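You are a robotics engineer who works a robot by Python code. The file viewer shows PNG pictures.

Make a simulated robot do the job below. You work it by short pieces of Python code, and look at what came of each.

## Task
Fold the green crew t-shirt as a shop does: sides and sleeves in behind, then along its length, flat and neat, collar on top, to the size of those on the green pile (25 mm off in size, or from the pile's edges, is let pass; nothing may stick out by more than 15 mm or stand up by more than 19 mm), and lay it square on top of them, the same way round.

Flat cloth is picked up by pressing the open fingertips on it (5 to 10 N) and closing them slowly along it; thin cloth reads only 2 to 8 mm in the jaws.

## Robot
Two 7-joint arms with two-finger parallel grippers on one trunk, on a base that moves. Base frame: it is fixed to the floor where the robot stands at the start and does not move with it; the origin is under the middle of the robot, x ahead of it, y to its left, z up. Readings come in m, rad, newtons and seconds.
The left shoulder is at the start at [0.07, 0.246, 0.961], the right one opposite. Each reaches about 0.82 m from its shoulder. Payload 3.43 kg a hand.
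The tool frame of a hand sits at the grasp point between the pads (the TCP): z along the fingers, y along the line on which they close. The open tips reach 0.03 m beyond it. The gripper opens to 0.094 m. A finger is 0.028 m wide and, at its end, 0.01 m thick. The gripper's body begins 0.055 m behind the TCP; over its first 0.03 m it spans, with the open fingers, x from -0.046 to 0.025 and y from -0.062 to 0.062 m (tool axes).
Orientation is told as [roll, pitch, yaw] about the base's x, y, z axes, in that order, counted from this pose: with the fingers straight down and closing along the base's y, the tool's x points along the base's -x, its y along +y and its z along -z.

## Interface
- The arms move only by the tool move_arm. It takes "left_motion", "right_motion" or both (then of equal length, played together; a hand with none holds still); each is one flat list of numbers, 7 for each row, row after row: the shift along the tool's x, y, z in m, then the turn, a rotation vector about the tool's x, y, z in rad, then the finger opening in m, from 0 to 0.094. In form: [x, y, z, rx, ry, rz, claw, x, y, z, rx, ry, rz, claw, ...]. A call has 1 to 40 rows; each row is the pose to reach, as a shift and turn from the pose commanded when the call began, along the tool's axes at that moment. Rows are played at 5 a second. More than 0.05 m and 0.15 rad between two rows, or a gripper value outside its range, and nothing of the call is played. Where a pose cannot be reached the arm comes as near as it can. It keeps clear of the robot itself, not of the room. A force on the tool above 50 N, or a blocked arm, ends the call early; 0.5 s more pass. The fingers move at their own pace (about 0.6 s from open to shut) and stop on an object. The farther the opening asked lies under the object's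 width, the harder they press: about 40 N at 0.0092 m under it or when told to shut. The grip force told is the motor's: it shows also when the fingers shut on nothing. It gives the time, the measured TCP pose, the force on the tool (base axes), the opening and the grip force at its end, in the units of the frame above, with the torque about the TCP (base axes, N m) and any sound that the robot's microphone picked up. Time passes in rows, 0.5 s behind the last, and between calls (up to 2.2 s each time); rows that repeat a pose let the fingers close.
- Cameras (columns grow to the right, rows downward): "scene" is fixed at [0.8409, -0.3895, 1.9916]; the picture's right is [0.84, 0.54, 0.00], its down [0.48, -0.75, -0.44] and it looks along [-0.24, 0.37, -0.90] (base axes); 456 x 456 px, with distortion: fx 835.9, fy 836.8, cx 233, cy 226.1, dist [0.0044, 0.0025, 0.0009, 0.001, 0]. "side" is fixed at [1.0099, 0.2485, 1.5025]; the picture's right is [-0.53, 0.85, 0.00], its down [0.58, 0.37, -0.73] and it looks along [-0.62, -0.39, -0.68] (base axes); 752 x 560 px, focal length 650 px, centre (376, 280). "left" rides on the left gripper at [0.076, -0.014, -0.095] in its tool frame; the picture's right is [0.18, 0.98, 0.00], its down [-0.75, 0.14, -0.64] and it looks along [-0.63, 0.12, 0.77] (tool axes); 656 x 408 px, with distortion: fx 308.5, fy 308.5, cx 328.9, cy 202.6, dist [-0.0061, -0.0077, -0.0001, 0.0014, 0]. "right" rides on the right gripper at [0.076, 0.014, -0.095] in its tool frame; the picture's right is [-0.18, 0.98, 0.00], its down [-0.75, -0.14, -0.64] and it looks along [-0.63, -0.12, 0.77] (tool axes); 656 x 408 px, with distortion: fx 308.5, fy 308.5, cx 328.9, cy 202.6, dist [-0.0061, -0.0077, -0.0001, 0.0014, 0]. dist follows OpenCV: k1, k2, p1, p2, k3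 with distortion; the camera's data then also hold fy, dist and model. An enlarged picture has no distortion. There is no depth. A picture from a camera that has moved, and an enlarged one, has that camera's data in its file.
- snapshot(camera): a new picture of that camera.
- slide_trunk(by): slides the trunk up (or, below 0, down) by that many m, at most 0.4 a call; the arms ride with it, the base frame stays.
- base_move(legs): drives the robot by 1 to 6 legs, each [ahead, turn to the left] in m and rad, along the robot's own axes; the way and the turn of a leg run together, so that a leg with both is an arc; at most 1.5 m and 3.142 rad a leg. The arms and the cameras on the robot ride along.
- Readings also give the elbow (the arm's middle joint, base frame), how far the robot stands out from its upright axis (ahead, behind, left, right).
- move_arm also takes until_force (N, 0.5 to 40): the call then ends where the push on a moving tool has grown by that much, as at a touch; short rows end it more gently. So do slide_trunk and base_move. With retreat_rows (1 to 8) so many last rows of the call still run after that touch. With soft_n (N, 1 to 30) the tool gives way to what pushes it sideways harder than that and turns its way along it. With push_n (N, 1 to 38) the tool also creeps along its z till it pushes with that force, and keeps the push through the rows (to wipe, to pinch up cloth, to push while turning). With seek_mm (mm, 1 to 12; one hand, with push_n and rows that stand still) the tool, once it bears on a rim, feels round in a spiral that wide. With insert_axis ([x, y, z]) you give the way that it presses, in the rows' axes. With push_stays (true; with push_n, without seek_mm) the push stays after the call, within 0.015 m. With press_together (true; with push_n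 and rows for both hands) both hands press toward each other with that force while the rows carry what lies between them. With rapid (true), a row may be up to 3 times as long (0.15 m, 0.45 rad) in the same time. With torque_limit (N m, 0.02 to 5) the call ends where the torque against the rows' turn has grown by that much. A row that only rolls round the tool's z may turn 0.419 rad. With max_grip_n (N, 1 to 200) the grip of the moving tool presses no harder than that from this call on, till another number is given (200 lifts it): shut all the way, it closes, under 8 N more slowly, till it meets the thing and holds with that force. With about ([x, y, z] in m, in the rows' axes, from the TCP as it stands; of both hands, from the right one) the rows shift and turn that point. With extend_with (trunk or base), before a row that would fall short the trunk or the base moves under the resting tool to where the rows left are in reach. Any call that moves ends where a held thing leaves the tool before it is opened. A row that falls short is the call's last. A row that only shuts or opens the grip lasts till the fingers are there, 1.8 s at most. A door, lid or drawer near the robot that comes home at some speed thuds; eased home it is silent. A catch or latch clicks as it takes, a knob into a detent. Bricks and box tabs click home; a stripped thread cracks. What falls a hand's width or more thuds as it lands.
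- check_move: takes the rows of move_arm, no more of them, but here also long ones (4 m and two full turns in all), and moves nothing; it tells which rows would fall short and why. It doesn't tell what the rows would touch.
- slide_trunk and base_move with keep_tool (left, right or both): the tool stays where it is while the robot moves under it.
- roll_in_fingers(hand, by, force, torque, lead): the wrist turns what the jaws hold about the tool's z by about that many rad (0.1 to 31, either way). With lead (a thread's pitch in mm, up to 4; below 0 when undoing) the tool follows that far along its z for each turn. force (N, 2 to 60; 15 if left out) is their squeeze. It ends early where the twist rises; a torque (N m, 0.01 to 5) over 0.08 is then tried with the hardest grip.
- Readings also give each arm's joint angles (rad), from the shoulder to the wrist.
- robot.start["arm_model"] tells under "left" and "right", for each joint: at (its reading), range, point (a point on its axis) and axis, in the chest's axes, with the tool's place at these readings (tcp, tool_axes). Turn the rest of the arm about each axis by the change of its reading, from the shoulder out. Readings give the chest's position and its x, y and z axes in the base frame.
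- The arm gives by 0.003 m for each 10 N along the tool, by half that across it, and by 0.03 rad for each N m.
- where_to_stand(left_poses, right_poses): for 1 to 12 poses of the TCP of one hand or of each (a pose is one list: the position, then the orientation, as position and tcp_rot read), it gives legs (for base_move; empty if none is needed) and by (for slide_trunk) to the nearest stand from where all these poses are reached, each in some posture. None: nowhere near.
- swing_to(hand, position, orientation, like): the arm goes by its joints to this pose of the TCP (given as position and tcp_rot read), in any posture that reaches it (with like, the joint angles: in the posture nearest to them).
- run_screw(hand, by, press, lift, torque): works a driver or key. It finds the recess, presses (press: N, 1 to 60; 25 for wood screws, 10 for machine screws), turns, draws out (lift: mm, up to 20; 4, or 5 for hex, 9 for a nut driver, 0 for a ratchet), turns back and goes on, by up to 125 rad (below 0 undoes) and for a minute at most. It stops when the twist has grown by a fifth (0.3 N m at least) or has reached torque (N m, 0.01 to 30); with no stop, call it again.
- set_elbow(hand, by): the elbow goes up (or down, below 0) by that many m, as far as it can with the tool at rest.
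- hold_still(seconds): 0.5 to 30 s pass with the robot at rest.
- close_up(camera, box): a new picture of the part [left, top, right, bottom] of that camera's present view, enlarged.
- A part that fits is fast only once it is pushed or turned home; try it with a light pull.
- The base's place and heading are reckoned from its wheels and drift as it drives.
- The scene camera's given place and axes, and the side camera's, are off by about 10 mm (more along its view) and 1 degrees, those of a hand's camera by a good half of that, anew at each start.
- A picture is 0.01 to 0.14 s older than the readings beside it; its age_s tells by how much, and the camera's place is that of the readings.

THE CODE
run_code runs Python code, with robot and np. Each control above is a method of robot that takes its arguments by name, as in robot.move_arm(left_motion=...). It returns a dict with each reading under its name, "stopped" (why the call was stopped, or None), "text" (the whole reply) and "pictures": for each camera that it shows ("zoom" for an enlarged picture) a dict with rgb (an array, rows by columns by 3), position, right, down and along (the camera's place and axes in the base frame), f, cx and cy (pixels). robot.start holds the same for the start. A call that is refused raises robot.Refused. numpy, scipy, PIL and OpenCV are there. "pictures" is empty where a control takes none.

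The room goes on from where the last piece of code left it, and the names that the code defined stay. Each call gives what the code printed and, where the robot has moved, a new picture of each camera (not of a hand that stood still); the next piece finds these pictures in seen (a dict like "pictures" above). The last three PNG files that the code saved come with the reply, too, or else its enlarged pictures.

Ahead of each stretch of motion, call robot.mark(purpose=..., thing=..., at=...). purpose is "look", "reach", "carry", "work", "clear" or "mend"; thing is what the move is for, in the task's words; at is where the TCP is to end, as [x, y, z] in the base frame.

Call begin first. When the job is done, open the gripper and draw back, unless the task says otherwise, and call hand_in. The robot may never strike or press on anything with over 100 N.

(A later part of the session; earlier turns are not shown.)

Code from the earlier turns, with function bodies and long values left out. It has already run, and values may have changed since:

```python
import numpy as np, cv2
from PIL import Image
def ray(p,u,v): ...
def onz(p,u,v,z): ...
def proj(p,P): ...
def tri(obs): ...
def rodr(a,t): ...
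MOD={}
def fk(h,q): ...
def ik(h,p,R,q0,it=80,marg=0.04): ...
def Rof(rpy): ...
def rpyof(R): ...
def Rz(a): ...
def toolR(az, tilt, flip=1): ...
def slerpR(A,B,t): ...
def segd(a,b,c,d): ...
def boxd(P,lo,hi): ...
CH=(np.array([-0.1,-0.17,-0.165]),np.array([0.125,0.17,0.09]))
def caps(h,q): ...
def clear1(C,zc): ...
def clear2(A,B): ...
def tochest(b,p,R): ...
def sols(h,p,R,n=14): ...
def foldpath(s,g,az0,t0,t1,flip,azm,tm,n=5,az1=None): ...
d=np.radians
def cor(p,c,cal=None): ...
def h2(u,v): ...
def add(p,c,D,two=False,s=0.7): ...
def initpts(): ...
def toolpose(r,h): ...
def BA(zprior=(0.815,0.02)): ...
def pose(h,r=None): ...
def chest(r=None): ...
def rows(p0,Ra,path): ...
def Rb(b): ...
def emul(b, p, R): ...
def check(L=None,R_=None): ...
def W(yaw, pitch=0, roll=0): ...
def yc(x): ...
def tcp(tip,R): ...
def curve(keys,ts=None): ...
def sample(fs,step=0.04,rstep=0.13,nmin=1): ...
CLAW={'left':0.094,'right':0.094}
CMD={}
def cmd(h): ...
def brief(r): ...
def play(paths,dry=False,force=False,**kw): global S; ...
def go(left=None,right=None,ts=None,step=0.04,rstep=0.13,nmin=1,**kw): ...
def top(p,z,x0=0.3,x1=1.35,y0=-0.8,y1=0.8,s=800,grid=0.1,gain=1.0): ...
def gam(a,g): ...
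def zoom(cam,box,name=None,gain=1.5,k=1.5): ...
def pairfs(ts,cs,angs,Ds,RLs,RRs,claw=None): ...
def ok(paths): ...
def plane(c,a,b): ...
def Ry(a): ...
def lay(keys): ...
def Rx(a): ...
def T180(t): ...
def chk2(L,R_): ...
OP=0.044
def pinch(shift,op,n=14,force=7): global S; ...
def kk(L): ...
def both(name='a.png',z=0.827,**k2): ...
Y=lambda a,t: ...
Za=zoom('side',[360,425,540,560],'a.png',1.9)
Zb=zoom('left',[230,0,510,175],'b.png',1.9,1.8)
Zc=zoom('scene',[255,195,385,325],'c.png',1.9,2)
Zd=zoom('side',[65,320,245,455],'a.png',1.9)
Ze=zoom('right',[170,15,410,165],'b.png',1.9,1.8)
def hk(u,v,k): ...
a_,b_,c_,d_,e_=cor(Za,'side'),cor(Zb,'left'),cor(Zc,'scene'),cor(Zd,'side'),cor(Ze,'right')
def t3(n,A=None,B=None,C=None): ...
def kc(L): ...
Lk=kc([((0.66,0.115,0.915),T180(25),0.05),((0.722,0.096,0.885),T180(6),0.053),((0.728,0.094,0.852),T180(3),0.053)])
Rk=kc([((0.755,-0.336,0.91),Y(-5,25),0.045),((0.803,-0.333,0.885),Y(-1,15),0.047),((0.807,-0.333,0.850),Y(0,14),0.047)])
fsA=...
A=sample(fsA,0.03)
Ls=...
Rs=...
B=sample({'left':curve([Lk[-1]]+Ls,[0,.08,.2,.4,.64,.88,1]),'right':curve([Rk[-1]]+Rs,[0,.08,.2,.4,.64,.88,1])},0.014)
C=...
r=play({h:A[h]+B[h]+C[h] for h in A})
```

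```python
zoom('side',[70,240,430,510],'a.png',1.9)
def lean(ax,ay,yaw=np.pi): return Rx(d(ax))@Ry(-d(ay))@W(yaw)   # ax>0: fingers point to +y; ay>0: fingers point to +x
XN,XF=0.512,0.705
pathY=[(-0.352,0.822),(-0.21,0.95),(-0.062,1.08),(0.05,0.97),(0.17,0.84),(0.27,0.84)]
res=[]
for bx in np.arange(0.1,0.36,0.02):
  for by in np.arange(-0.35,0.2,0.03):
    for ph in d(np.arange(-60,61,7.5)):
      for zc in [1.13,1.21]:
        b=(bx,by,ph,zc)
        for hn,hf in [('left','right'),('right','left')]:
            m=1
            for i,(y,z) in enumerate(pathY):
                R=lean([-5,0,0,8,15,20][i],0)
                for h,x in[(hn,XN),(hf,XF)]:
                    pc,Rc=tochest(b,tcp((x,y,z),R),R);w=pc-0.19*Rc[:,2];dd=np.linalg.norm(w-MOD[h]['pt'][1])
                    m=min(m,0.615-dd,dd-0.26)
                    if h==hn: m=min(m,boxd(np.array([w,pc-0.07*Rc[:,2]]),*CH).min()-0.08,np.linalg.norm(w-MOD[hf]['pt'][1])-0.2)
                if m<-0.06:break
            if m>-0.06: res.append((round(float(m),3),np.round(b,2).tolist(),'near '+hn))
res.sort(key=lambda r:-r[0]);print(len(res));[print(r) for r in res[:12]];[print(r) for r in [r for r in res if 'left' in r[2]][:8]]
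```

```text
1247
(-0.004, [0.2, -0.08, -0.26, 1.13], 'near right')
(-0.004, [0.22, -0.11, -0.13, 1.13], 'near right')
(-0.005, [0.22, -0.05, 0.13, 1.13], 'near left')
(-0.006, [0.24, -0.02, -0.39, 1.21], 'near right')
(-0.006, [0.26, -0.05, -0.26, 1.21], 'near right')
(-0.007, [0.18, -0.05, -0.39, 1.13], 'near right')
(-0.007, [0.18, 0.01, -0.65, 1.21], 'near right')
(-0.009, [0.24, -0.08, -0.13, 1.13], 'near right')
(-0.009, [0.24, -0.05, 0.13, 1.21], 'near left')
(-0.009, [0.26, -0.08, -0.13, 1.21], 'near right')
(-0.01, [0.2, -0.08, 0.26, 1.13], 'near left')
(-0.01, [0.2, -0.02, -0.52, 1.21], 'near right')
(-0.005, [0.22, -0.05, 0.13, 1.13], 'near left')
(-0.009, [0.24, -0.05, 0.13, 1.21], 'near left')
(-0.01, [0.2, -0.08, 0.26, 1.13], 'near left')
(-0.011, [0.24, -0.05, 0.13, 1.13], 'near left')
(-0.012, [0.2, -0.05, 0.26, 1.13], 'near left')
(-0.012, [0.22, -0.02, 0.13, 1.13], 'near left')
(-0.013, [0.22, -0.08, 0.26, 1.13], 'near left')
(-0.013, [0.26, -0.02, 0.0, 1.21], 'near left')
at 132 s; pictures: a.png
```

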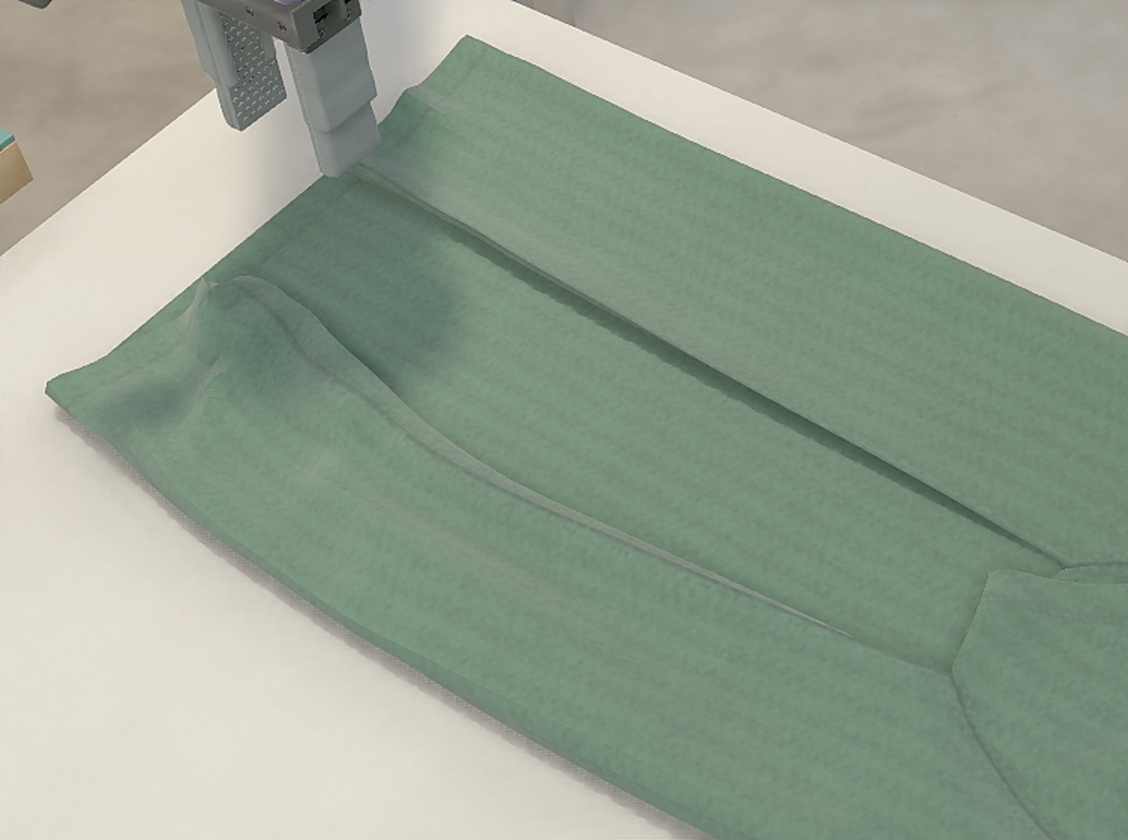

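```python
def trial(b,pn=8,pf=0):
    L=[(b,(0.53,-0.15,0.90),lean(0,5)),(b,(XN,-0.352,0.87),lean(0,pn)),(b,(XN,-0.352,0.82),lean(0,pn)),(b,(XN,-0.21,0.95),lean(0,0)),(b,(XN,-0.062,1.08),lean(3,-5)),(b,(XN,0.05,0.97),lean(8,-5)),(b,(XN,0.17,0.84),lean(15,0)),(b,(XN,0.26,0.84),lean(20,0)),(b,(XN,0.2,0.92),lean(10,0)),(b,(XN,-0.062,0.9),lean(0,0)),(b,(XN,-0.062,0.82),lean(0,0))]
    R_=[(b,(0.72,-0.352,0.90),lean(0,0)),(b,(XF,-0.352,0.87),lean(0,pf)),(b,(XF,-0.352,0.82),lean(0,pf)),(b,(XF,-0.21,0.95),lean(0,0)),(b,(XF,-0.062,1.08),lean(3,5)),(b,(XF,0.05,0.97),lean(12,8)),(b,(XF,0.17,0.84),lean(25,12)),(b,(XF,0.26,0.84),lean(36,22)),(b,(XF,0.2,0.92),lean(25,15)),(b,(0.725,-0.062,0.9),lean(0,0)),(b,(0.725,-0.062,0.82),lean(0,0))]
    return chk2(L,R_)
for b in [(0.24,-0.064,d(8),1.216),(0.26,-0.062,d(8),1.216),(0.24,-0.058,d(14),1.216),(0.22,-0.064,d(8),1.216),(0.26,-0.072,d(0),1.216)]:
    print(np.round(b,2),trial(b))
```

```text
[ 0.24 -0.06  0.14  1.22] left hand would fall short: row 2, 3, 4 (row 2: the arm would meet the robot's body; short by 0.117 m and 0.035 rad; another posture of the arm reaches the last pose; with extend_with the robot looks for a place from which the rows are in reach)
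[ 0.26 -0.06  0.14  1.22] left hand would fall short: row 2, 3, 4, 9, 10 (row 2: the arm would meet the robot's body; short by 0.122 m and 0.035 rad; another posture of the arm reaches the last pose; with extend_with the robot looks for a place from which the rows are in reach)
[ 0.24 -0.06  0.24  1.22] left hand would fall short: row 2, 3, 4 (row 2: the arm would meet the robot's body; short by 0.151 m and 0.035 rad; another posture of the arm reaches the last pose; with extend_with the robot looks for a place from which the rows are in reach)
[ 0.22 -0.06  0.14  1.22] left hand would fall short: row 2, 3, 4 (row 2: the arm would meet the robot's body; short by 0.115 m and 0.017 rad; another posture of the arm reaches the last pose; with extend_with the robot looks for a place from which the rows are in reach)
[ 0.26 -0.07  0.    1.22] left hand would fall short: row 2, 3, 4, 7, 8, 9, 10 (row 2: the arm would meet the robot's body; short by 0.076 m and 0.035 rad; another posture of the arm reaches the last pose; with extend_with the robot looks for a place from which the rows are in reach)
right hand would fall short: row 7, 8, 9 (row 7: the arm would meet the other arm; short by 0.08 m and 0.105 rad; another posture of the arm reaches the last pose; with extend_with the robot looks for a place from which the rows are in reach)
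at 132 s; pictures: scene, side
```

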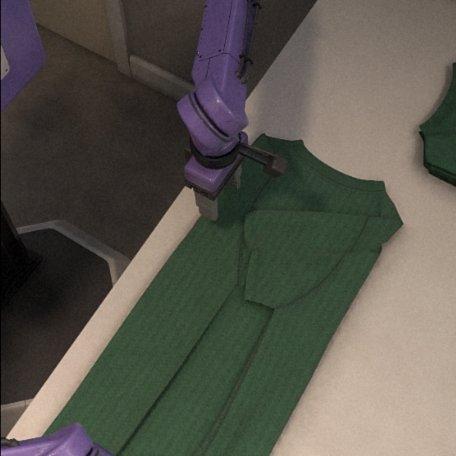

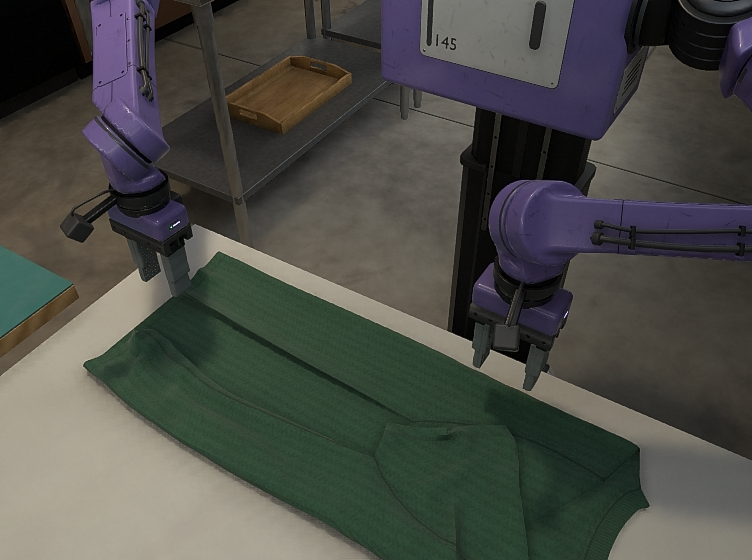

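```python
def trial(b,b2,pn=0,pf=0):
    L=[(b,(0.53,-0.15,0.90),lean(0,5)),(b,(XN,-0.352,0.87),lean(0,pn)),(b,(XN,-0.352,0.82),lean(0,pn)),(b,(XN,-0.21,0.95),lean(0,0)),(b,(XN,-0.062,1.08),lean(3,-5)),(b2,(XN,-0.062,1.08),lean(3,-5)),(b2,(XN,0.05,0.97),lean(8,-5)),(b2,(XN,0.17,0.84),lean(15,0)),(b2,(XN,0.26,0.84),lean(20,0)),(b2,(XN,0.2,0.92),lean(10,0)),(b2,(XN,-0.062,0.9),lean(0,0)),(b2,(XN,-0.062,0.82),lean(0,0))]
    R_=[(b,(0.72,-0.352,0.90),lean(0,0)),(b,(XF,-0.352,0.87),lean(0,pf)),(b,(XF,-0.352,0.82),lean(0,pf)),(b,(XF,-0.21,0.95),lean(0,0)),(b,(XF,-0.062,1.08),lean(3,5)),(b2,(XF,-0.062,1.08),lean(3,5)),(b2,(XF,0.05,0.97),lean(10,5)),(b2,(XF,0.17,0.84),lean(20,6)),(b2,(XF,0.26,0.84),lean(32,14)),(b2,(XF,0.2,0.92),lean(22,10)),(b2,(0.725,-0.062,0.9),lean(0,0)),(b2,(0.725,-0.062,0.82),lean(0,0))]
    return chk2(L,R_)
for x,y,a1,a2 in [(0.21,-0.087,-15,25),(0.21,-0.09,-20,32),(0.18,-0.085,-15,35),(0.24,-0.095,-20,25)]:
    print(x,y,a1,a2,trial((x,y,d(a1),1.216),(x,y,d(a2),1.216)))
```

```text
0.21 -0.087 -15 25 every row is in reach
0.21 -0.09 -20 32 every row is in reach
0.18 -0.085 -15 35 every row is in reach
0.24 -0.095 -20 25 left hand would fall short: row 5 (row 5: joint 4 at its end (1 is at the shoulder); short by 0.011 m and 0.0 rad; another posture of the arm reaches the last pose; with extend_with the robot looks for a place from which the rows are in reach)
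at 132 s; pictures: scene, side
```

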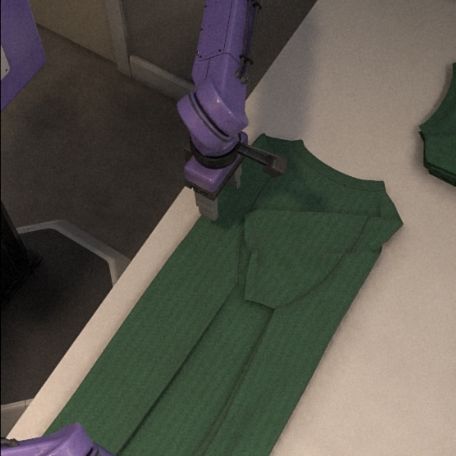

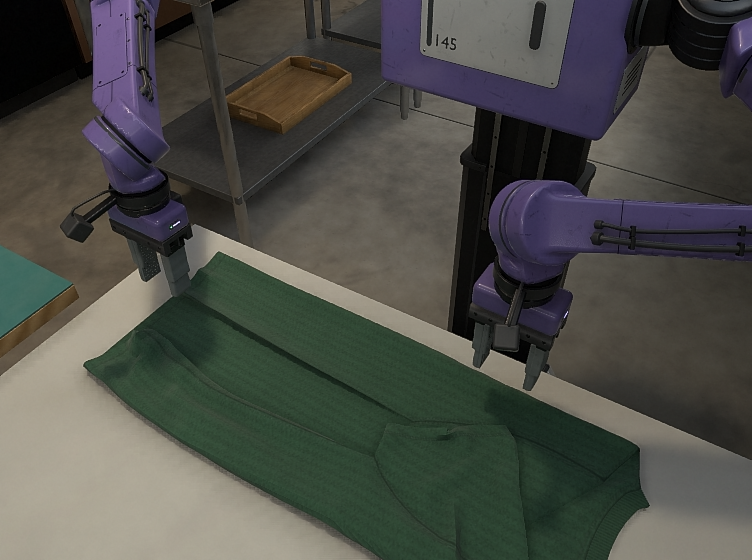

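```python
robot.mark(purpose="reach",thing="hem of the green t-shirt",at=[0.51,-0.347,0.85])
S=robot.base_move(legs=[[0.10,float(d(-14))]]);CMD.clear();brief(S)
XN,XF=0.510,0.714;V=lean(0,0)
go(left=[(tcp((0.55,-0.19,0.895),W(d(174))),W(d(174)),OP),(tcp((XN,-0.347,0.875),V),V,OP)],right=[(tcp((0.705,-0.41,0.895),W(d(174))),W(d(174)),OP),(tcp((XF,-0.347,0.875),V),V,OP)],ts=[0,0.55,1],step=0.035)
```

```text
t 134.4 stopped None
left [0.641, -0.007, 0.9201] [  0.    2.1 166. ] F [-0.6, -1.3, -0.7] open 0.0528 0.0 elb [0.55, 0.318, 1.132] q [1.052, 1.002, 1.784, 2.169, 0.6, 1.843, 0.572]
right [0.63, -0.4737, 0.9206] [  0.    2.1 166.2] F [-0.1, -0.3, 0.1] open 0.0461 0.1 elb [0.333, -0.604, 1.215] q [1.62, 0.99, 1.215, 1.763, -1.21, -1.459, -1.951]
base [0.2049, -0.0826, -0.255] chest [0.2077, -0.0825, 1.2159] []
12 rows
t 137.4 stopped None
left [0.5097, -0.3472, 0.9044] [0.000e+00 1.000e-01 1.798e+02] F [-1.0, -0.2, 0.0] open 0.0458 0.1 elb [0.55, -0.014, 1.086] q [1.072, -0.225, 1.663, 1.332, 0.379, 2.014, 1.096]
right [0.7142, -0.3474, 0.9042] [-2.0e-01  1.0e-01  1.8e+02] F [-0.4, -1.5, 0.0] open 0.0432 0.1 elb [0.443, -0.517, 1.199] q [1.545, 0.501, 1.262, 1.41, -1.112, -1.48, -2.061]
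base [0.2049, -0.0826, -0.255] chest [0.2084, -0.0831, 1.2152] []
at 137 s; pictures: scene, right, left, side
```

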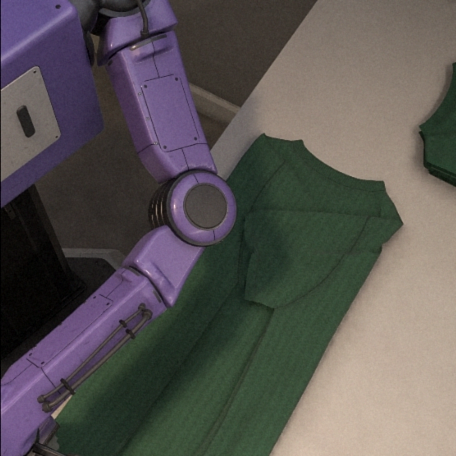

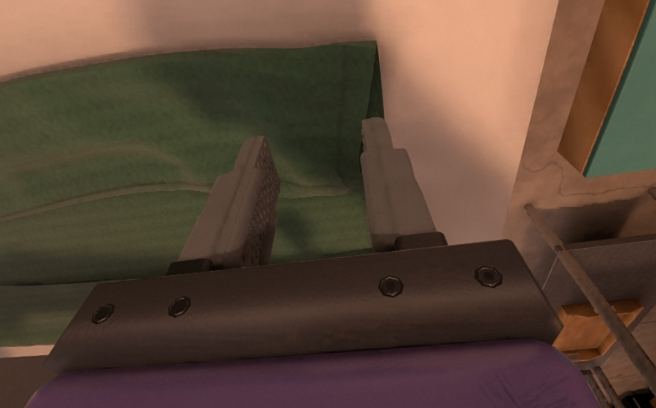

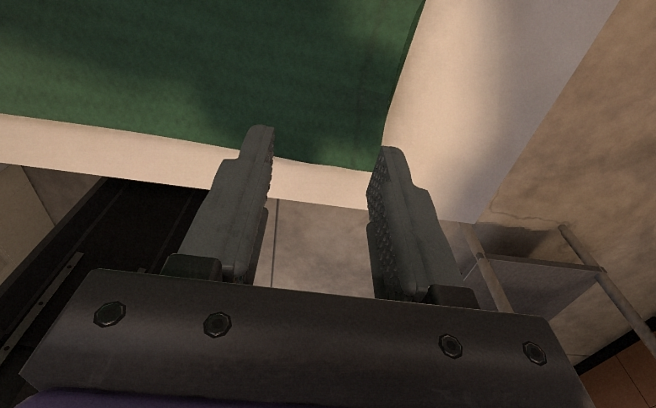

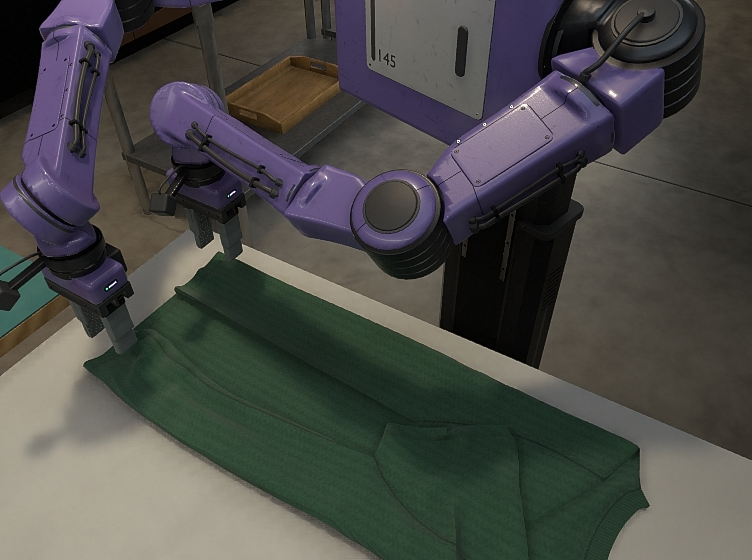

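```python
P9=dict(seen)
A=top(cor(P9['right'],'right'),0.829,x0=0.62,x1=0.79,y0=-0.5,y1=-0.2,s=2800,grid=0.02,gain=1.9);B=top(cor(P9['left'],'left'),0.829,x0=0.41,x1=0.58,y0=-0.5,y1=-0.2,s=2800,grid=0.02,gain=1.9)
I=Image.new('RGB',(A.width,A.height*2));I.paste(A,(0,0));I.paste(B,(0,A.height));I.save('a.png')
```

```text
at 137 s; pictures: a.png
```

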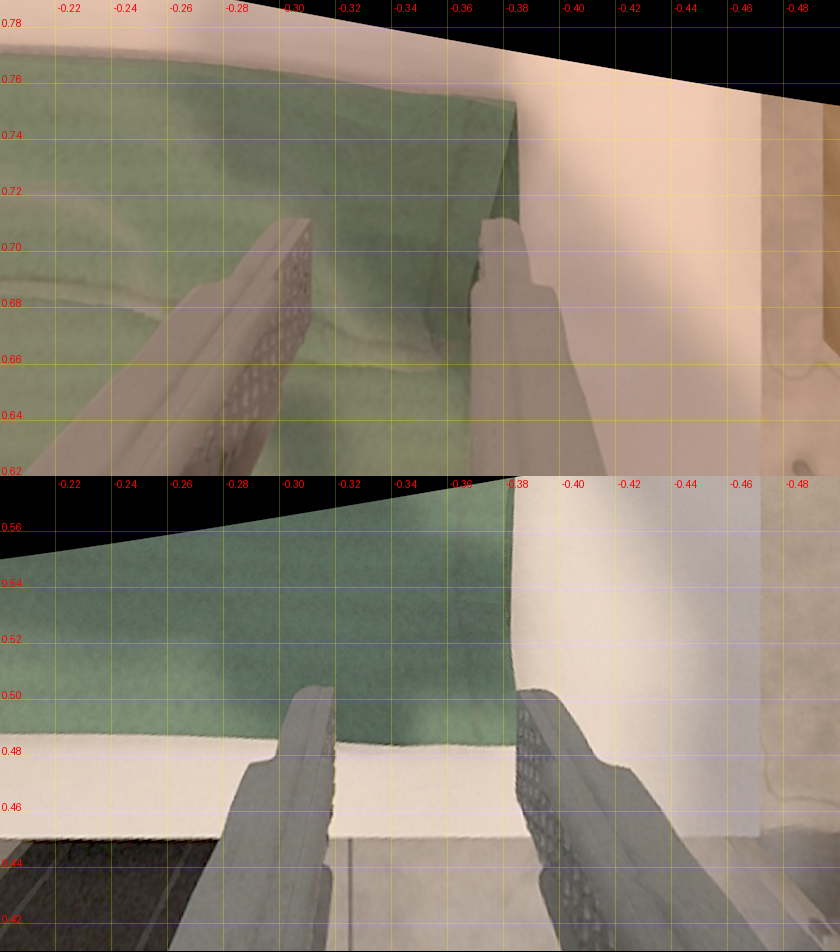

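```python
XN,XF,YH=0.508,0.714,-0.342
r=go(left=[(tcp((XN,YH,0.85),V),V,OP),(tcp((XN,YH,0.830),V),V,OP)],right=[(tcp((XF,YH,0.85),V),V,OP),(tcp((XF,YH,0.830),V),V,OP)],step=0.015)
play({h:[(*cmd(h),OP)]*6 for h in('left','right')},push_n=8)
robot.mark(purpose="work",thing="hem of the green t-shirt",at=[XN,YH+0.018,0.855])
pinch({'left':(0,0.018,0),'right':(0,0.018,0)},OP,force=8)
zoom('right',[200,50,440,200],'a.png',2); zoom('left',[200,70,440,220],'b.png',2); zoom('side',[70,220,290,400],'c.png',1.9)
```

```text
5 rows
t 139.2 stopped None
left [0.5084, -0.3422, 0.8595] [0.000e+00 1.000e-01 1.798e+02] F [-0.6, -1.0, 0.1] open 0.0429 0.1 elb [0.54, -0.008, 1.064] q [0.988, -0.213, 1.627, 1.29, 0.353, 1.92, 1.115]
right [0.7145, -0.3426, 0.8592] [-1.000e-01  0.000e+00  1.799e+02] F [-0.3, -0.1, 0.2] open 0.0432 0.0 elb [0.449, -0.506, 1.175] q [1.457, 0.456, 1.25, 1.335, -1.185, -1.403, -2.094]
base [0.2048, -0.0826, -0.255] chest [0.2083, -0.0832, 1.2151] []
6 rows
t 140.6 stopped None
left [0.5078, -0.3423, 0.8549] [  0.2   0.3 179.8] F [1.2, -1.1, 7.4] open 0.0429 0.1 elb [0.538, -0.008, 1.062] q [0.977, -0.215, 1.623, 1.278, 0.349, 1.904, 1.117]
right [0.7145, -0.3424, 0.855] [1.000e-01 1.000e-01 1.799e+02] F [-1.5, -0.6, 8.8] open 0.0432 0.0 elb [0.45, -0.504, 1.173] q [1.449, 0.447, 1.244, 1.321, -1.192, -1.393, -2.101]
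base [0.2049, -0.0826, -0.255] chest [0.2069, -0.0822, 1.2152] []
t 148.6 stopped None
left [0.5073, -0.3255, 0.8554] [ 4.0e-01 -1.0e-01  1.8e+02] F [0.5, -3.6, 8.4] open 0.0075 22.1 elb [0.547, 0.009, 1.058] q [0.976, -0.147, 1.62, 1.372, 0.349, 1.916, 1.138]
right [0.7144, -0.3254, 0.8552] [  0.    0.2 179.7] F [-1.1, -2.7, 8.4] open 0.007 11.3 elb [0.456, -0.495, 1.174] q [1.457, 0.412, 1.232, 1.323, -1.19, -1.386, -2.065]
base [0.2049, -0.0826, -0.255] chest [0.2067, -0.0829, 1.2151] []
at 149 s; pictures: scene, right, left, side, a.png, b.png, c.png
```

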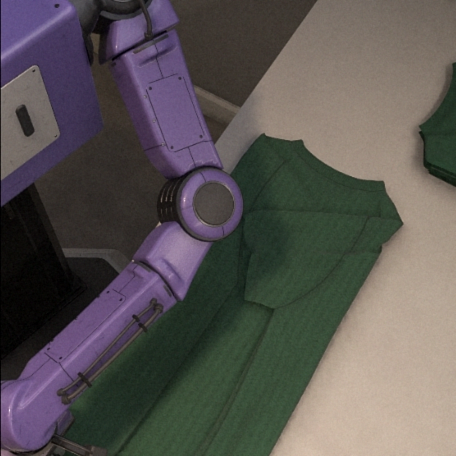

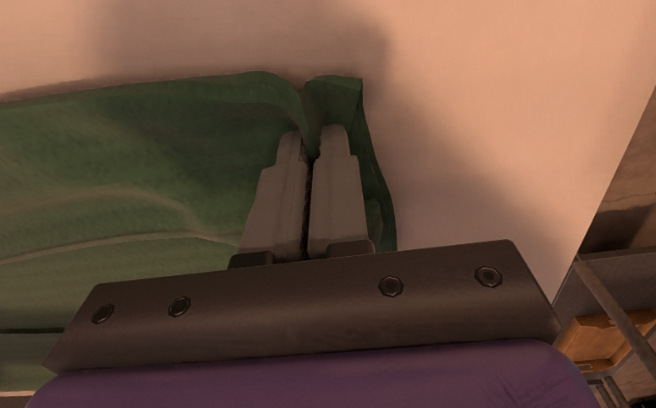

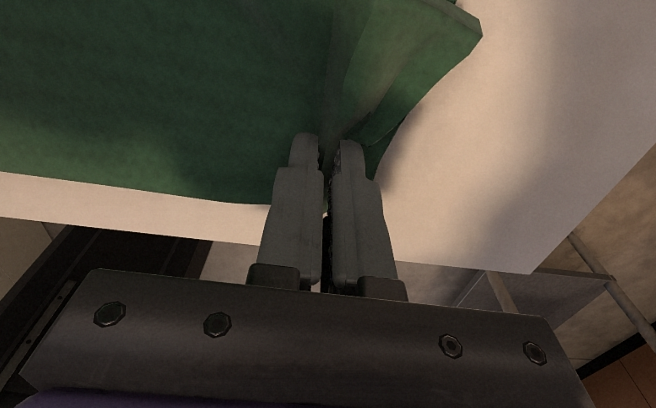

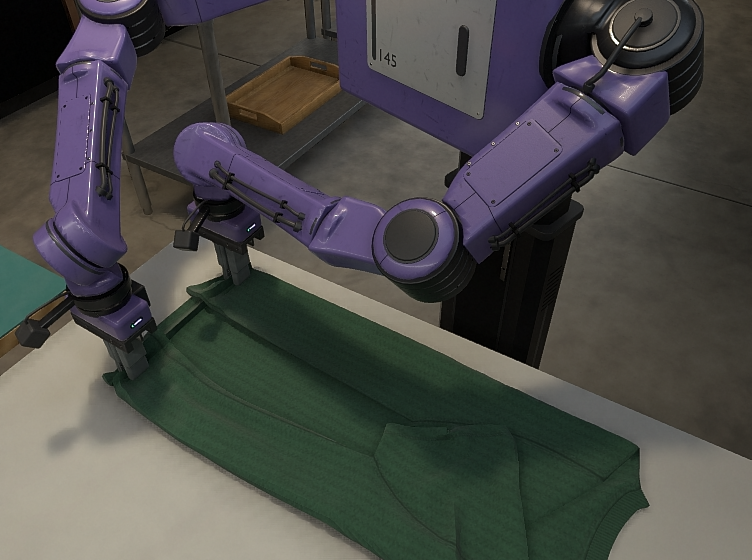

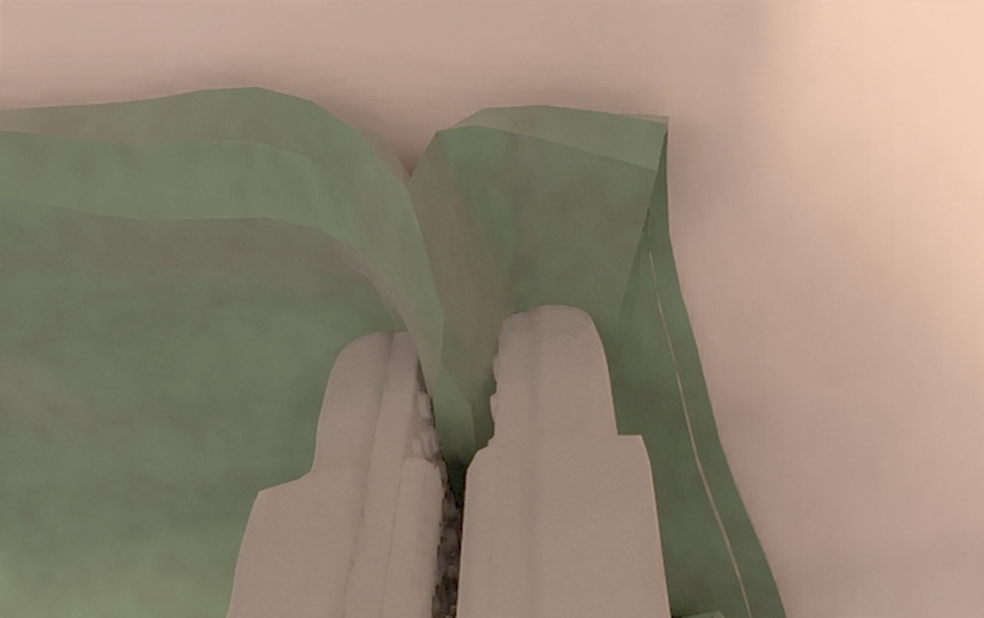

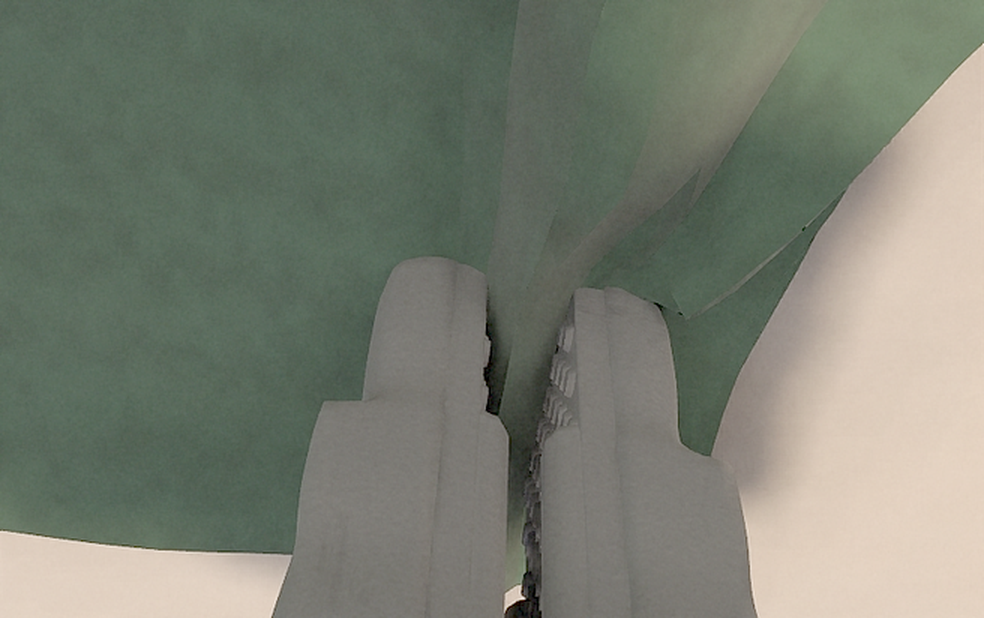

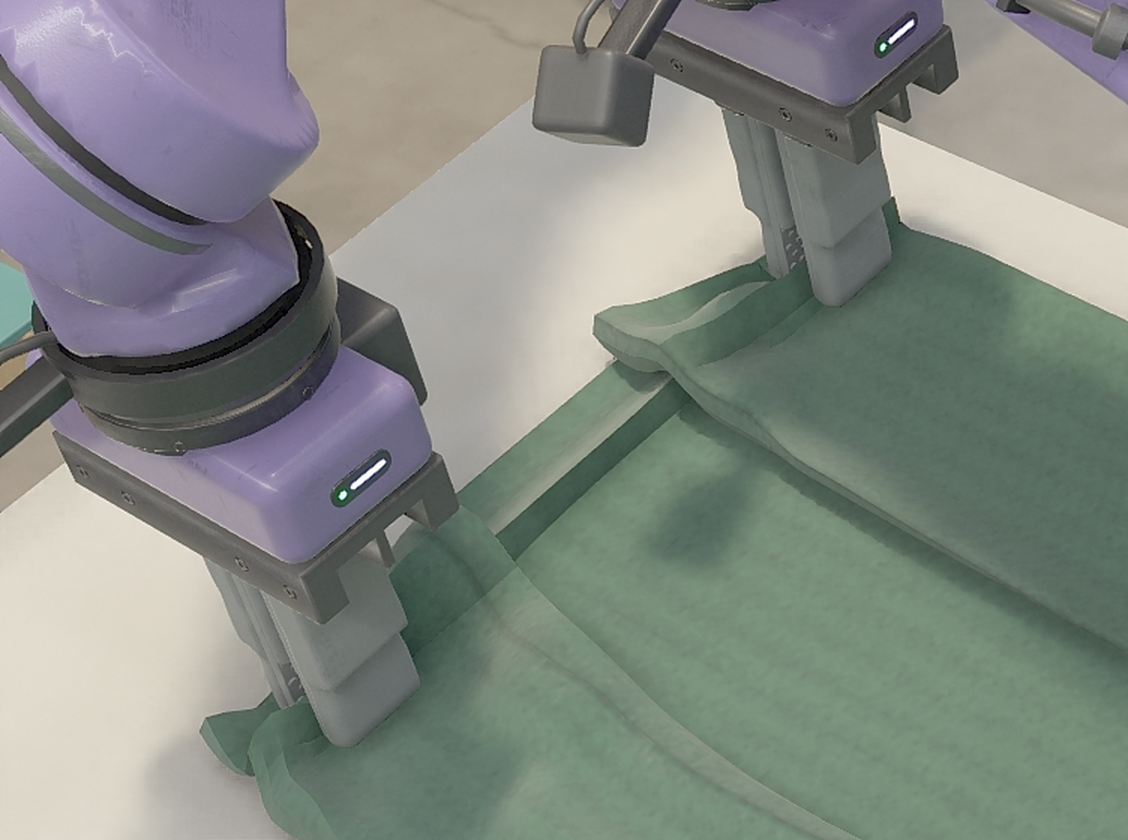

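```python
robot.mark(purpose="work",thing="hem of the green t-shirt",at=[XN,-0.07,1.09])
def pk(pts):
    return dict(left=kk([((XN,y,z),lean(a,pl_)) for y,z,a,pl_,a2,p2 in pts]),right=kk([((XF+0.001,y,z),lean(a2,p2)) for y,z,a,pl_,a2,p2 in pts]))
r=go(**pk([(-0.316,0.845,0,0,0,0),(-0.20,0.955,0,-1,0,1),(-0.075,1.06,3,-5,3,4)]),ts=[0,0.08,0.55,1],step=0.026)
if r and not r['stopped']:
    S=robot.base_move(legs=[[0.0,float(d(41))]],keep_tool='both');CMD.clear();brief(S)
```

```text
15 rows
t 152.2 stopped None
left [0.5112, -0.0772, 1.0886] [  -3.2   -5.  -179.5] F [0.0, -0.6, -1.3] open 0.0075 21.4 elb [0.614, 0.219, 1.172] q [1.344, 0.63, 1.972, 2.342, 0.782, 2.456, 1.028]
right [0.7131, -0.0757, 1.0859] [  -2.8    3.6 -180. ] F [-0.7, -0.2, -0.1] open 0.0064 8.6 elb [0.496, -0.351, 1.287] q [1.838, -0.106, 1.417, 1.178, -0.756, -1.723, -1.614]
base [0.2049, -0.0826, -0.255] chest [0.2085, -0.0834, 1.2163] []
t 158.8 stopped None
left [0.5118, -0.0778, 1.0888] [  -3.6   -5.  -179.7] F [0.1, -0.3, -1.2] open 0.0075 21.2 elb [0.446, 0.23, 1.216] q [1.552, -0.145, 1.754, 1.724, 0.81, 2.314, 0.579]
right [0.7129, -0.0765, 1.0865] [ -2.9   3.8 179.9] F [-0.1, -0.1, -0.4] open 0.0064 8.7 elb [0.622, -0.412, 1.296] q [2.119, 1.018, 1.141, 2.054, -0.838, -1.712, -1.189]
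base [0.2099, -0.0839, 0.46] chest [0.2083, -0.0832, 1.2156] []
at 159 s; pictures: scene, right, left, side
```

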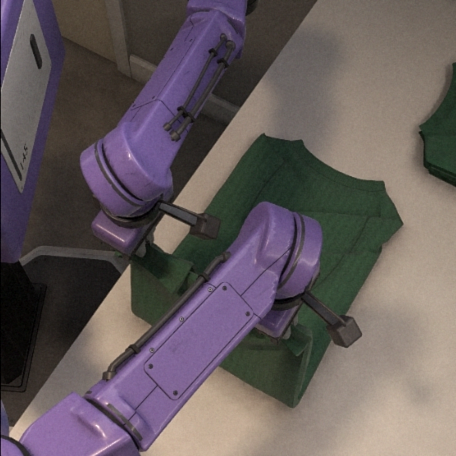

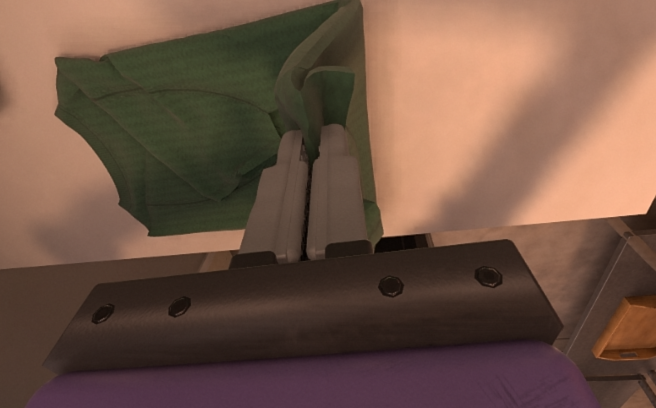

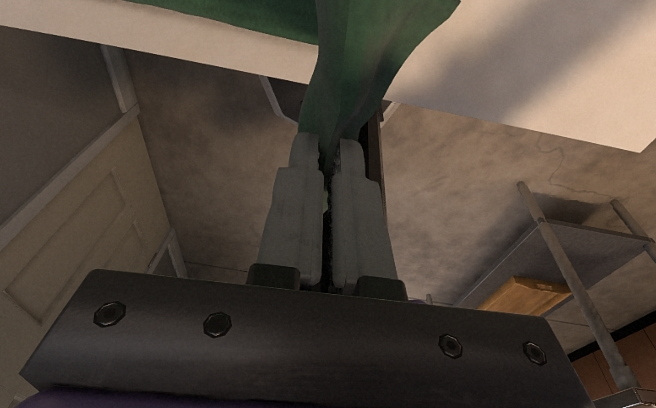

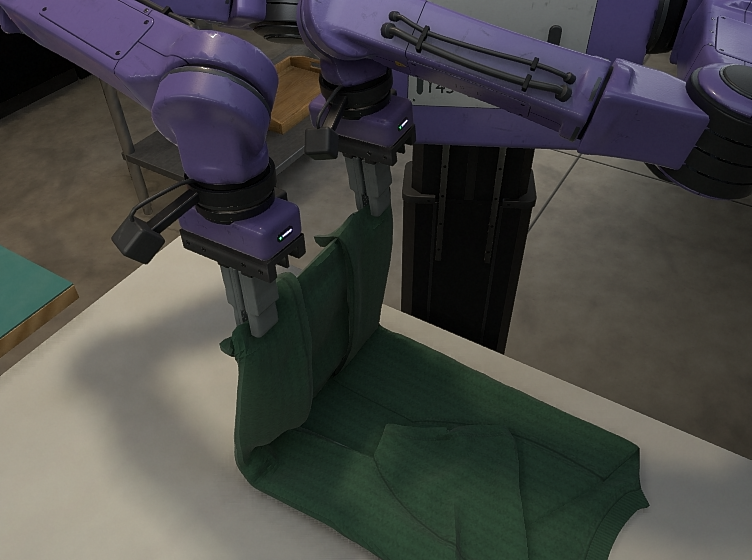

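```python
robot.mark(purpose="work",thing="hem of the green t-shirt",at=[XN,0.155,0.882])
r=go(**pk([(0.035,0.962,2,-3,3,3),(0.122,0.88,0,0,2,1),(0.155,0.852,0,0,0,0)]),ts=[0,0.48,0.86,1],step=0.024)
if r: both(y0=-0.2,y1=0.36,z=0.83,s=1700,x0=0.43,x1=0.8)
```

```text
15 rows
t 162.5 stopped None
left [0.5073, 0.1551, 0.882] [ 0.000e+00 -1.000e-01 -1.798e+02] F [0.9, -1.3, -0.1] open 0.0075 21.8 elb [0.292, 0.409, 1.1159] q [1.152, 0.674, 1.548, 2.056, 0.593, 1.782, 0.398]
right [0.7148, 0.1554, 0.8826] [ 1.000e-01 -1.000e-01  1.799e+02] F [-0.6, -1.4, 0.0] open 0.0067 9.3 elb [0.642, -0.149, 1.193] q [1.532, 0.112, 1.164, 1.105, -1.011, -1.408, -1.309]
base [0.2099, -0.0839, 0.46] chest [0.208, -0.0829, 1.2163] []
at 163 s; pictures: scene, right, left, side, a.png
```

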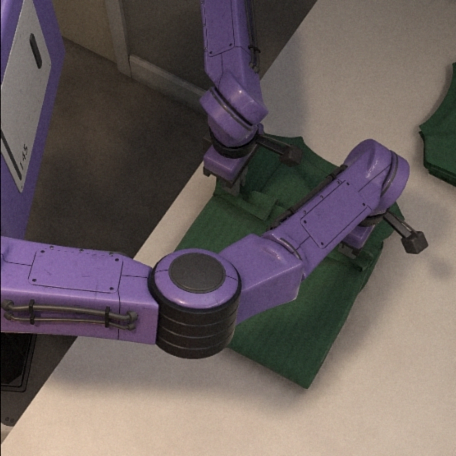

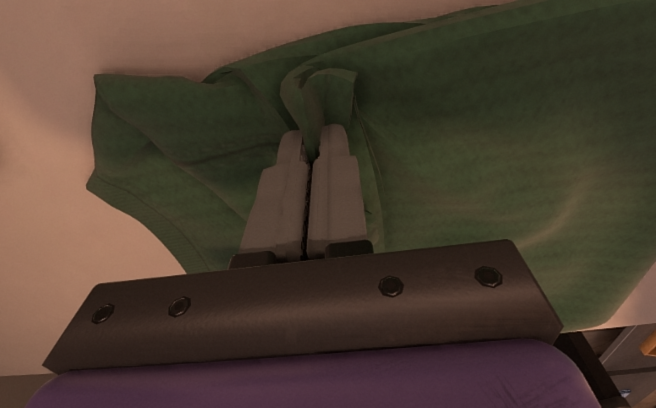

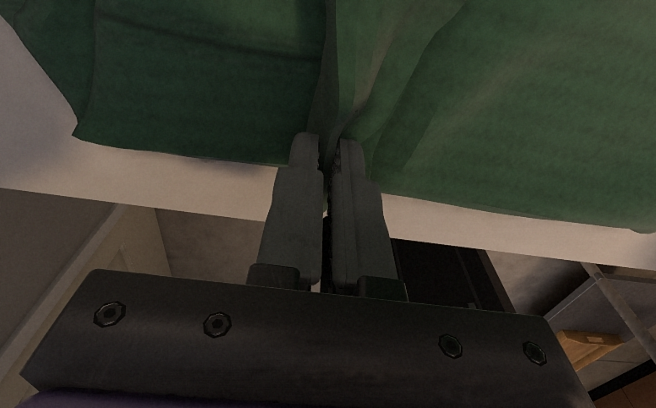

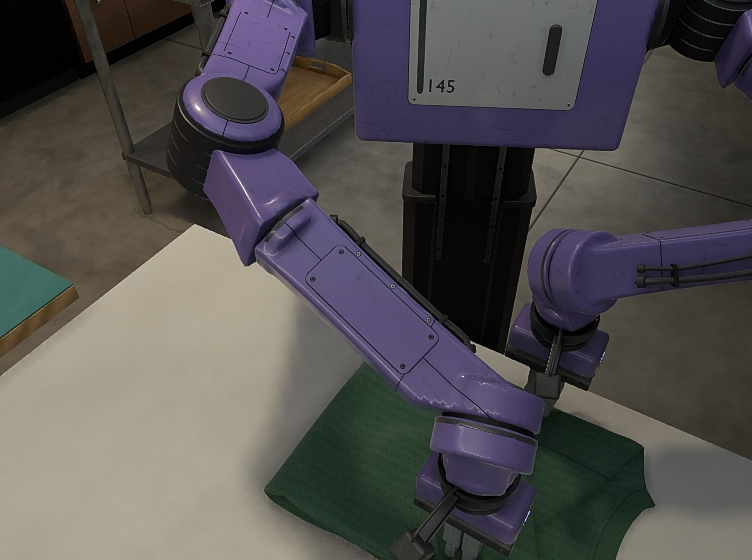

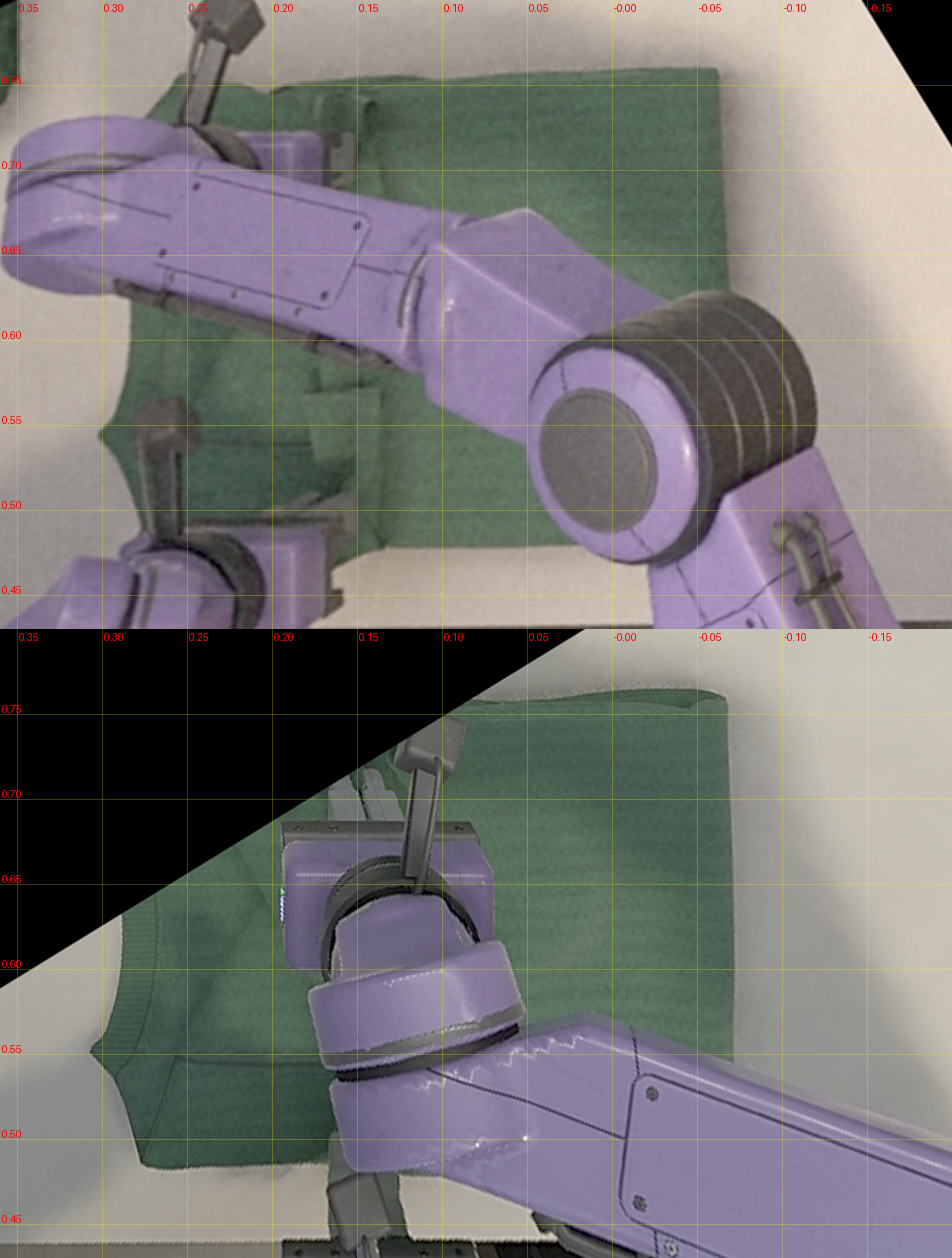

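```python
robot.mark(purpose="work",thing="hem of the green t-shirt",at=[XN,0.275,0.88])
seq=[(0.163,0.852,0,0),(0.169,0.852,0,0),(0.169,0.853,0,0),(0.169,0.855,0.02,0),(0.169,0.857,0.05,0),(0.169,0.857,0.08,0),(0.170,0.853,0.085,0),(0.172,0.847,0.085,0),(0.180,0.845,0.080,0.05),(0.191,0.845,0.074,0.15),(0.203,0.845,0.067,0.27),(0.215,0.845,0.060,0.4),(0.227,0.845,0.053,0.53),(0.239,0.845,0.046,0.66),(0.251,0.845,0.040,0.78),(0.263,0.845,0.035,0.9),(0.274,0.846,0.032,1),(0.281,0.856,0.032,1),(0.279,0.878,0.035,1),(0.268,0.90,0.04,0.9)]
pa={'left':[(tcp((XN,y,z),V),V,c) for y,z,c,f in seq],'right':[(tcp((XF+0.001,y,z+0.005*f),lean(13*f,12*f)),lean(13*f,12*f),c) for y,z,c,f in seq]}
r=play(pa)
if r: both(y0=-0.2,y1=0.36,z=0.83,s=1700,x0=0.43,x1=0.8)
```

```text
20 rows
t 167.6 stopped None
left [0.5077, 0.2682, 0.9296] [  0.2   0.  179.8] F [0.4, -1.2, -1.2] open 0.04 0.0 elb [0.226, 0.447, 1.161] q [1.269, 0.965, 1.611, 2.066, 0.775, 1.77, 0.101]
right [0.7096, 0.2628, 0.9337] [-12.2  10.6 177.5] F [0.8, -0.8, -0.8] open 0.0403 0.1 elb [0.608, -0.093, 1.207] q [1.578, -0.113, 1.194, 0.922, -1.176, -1.243, -1.241]
base [0.2099, -0.0839, 0.46] chest [0.2081, -0.0824, 1.2158] []
at 168 s; pictures: scene, right, left, side, a.png
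```

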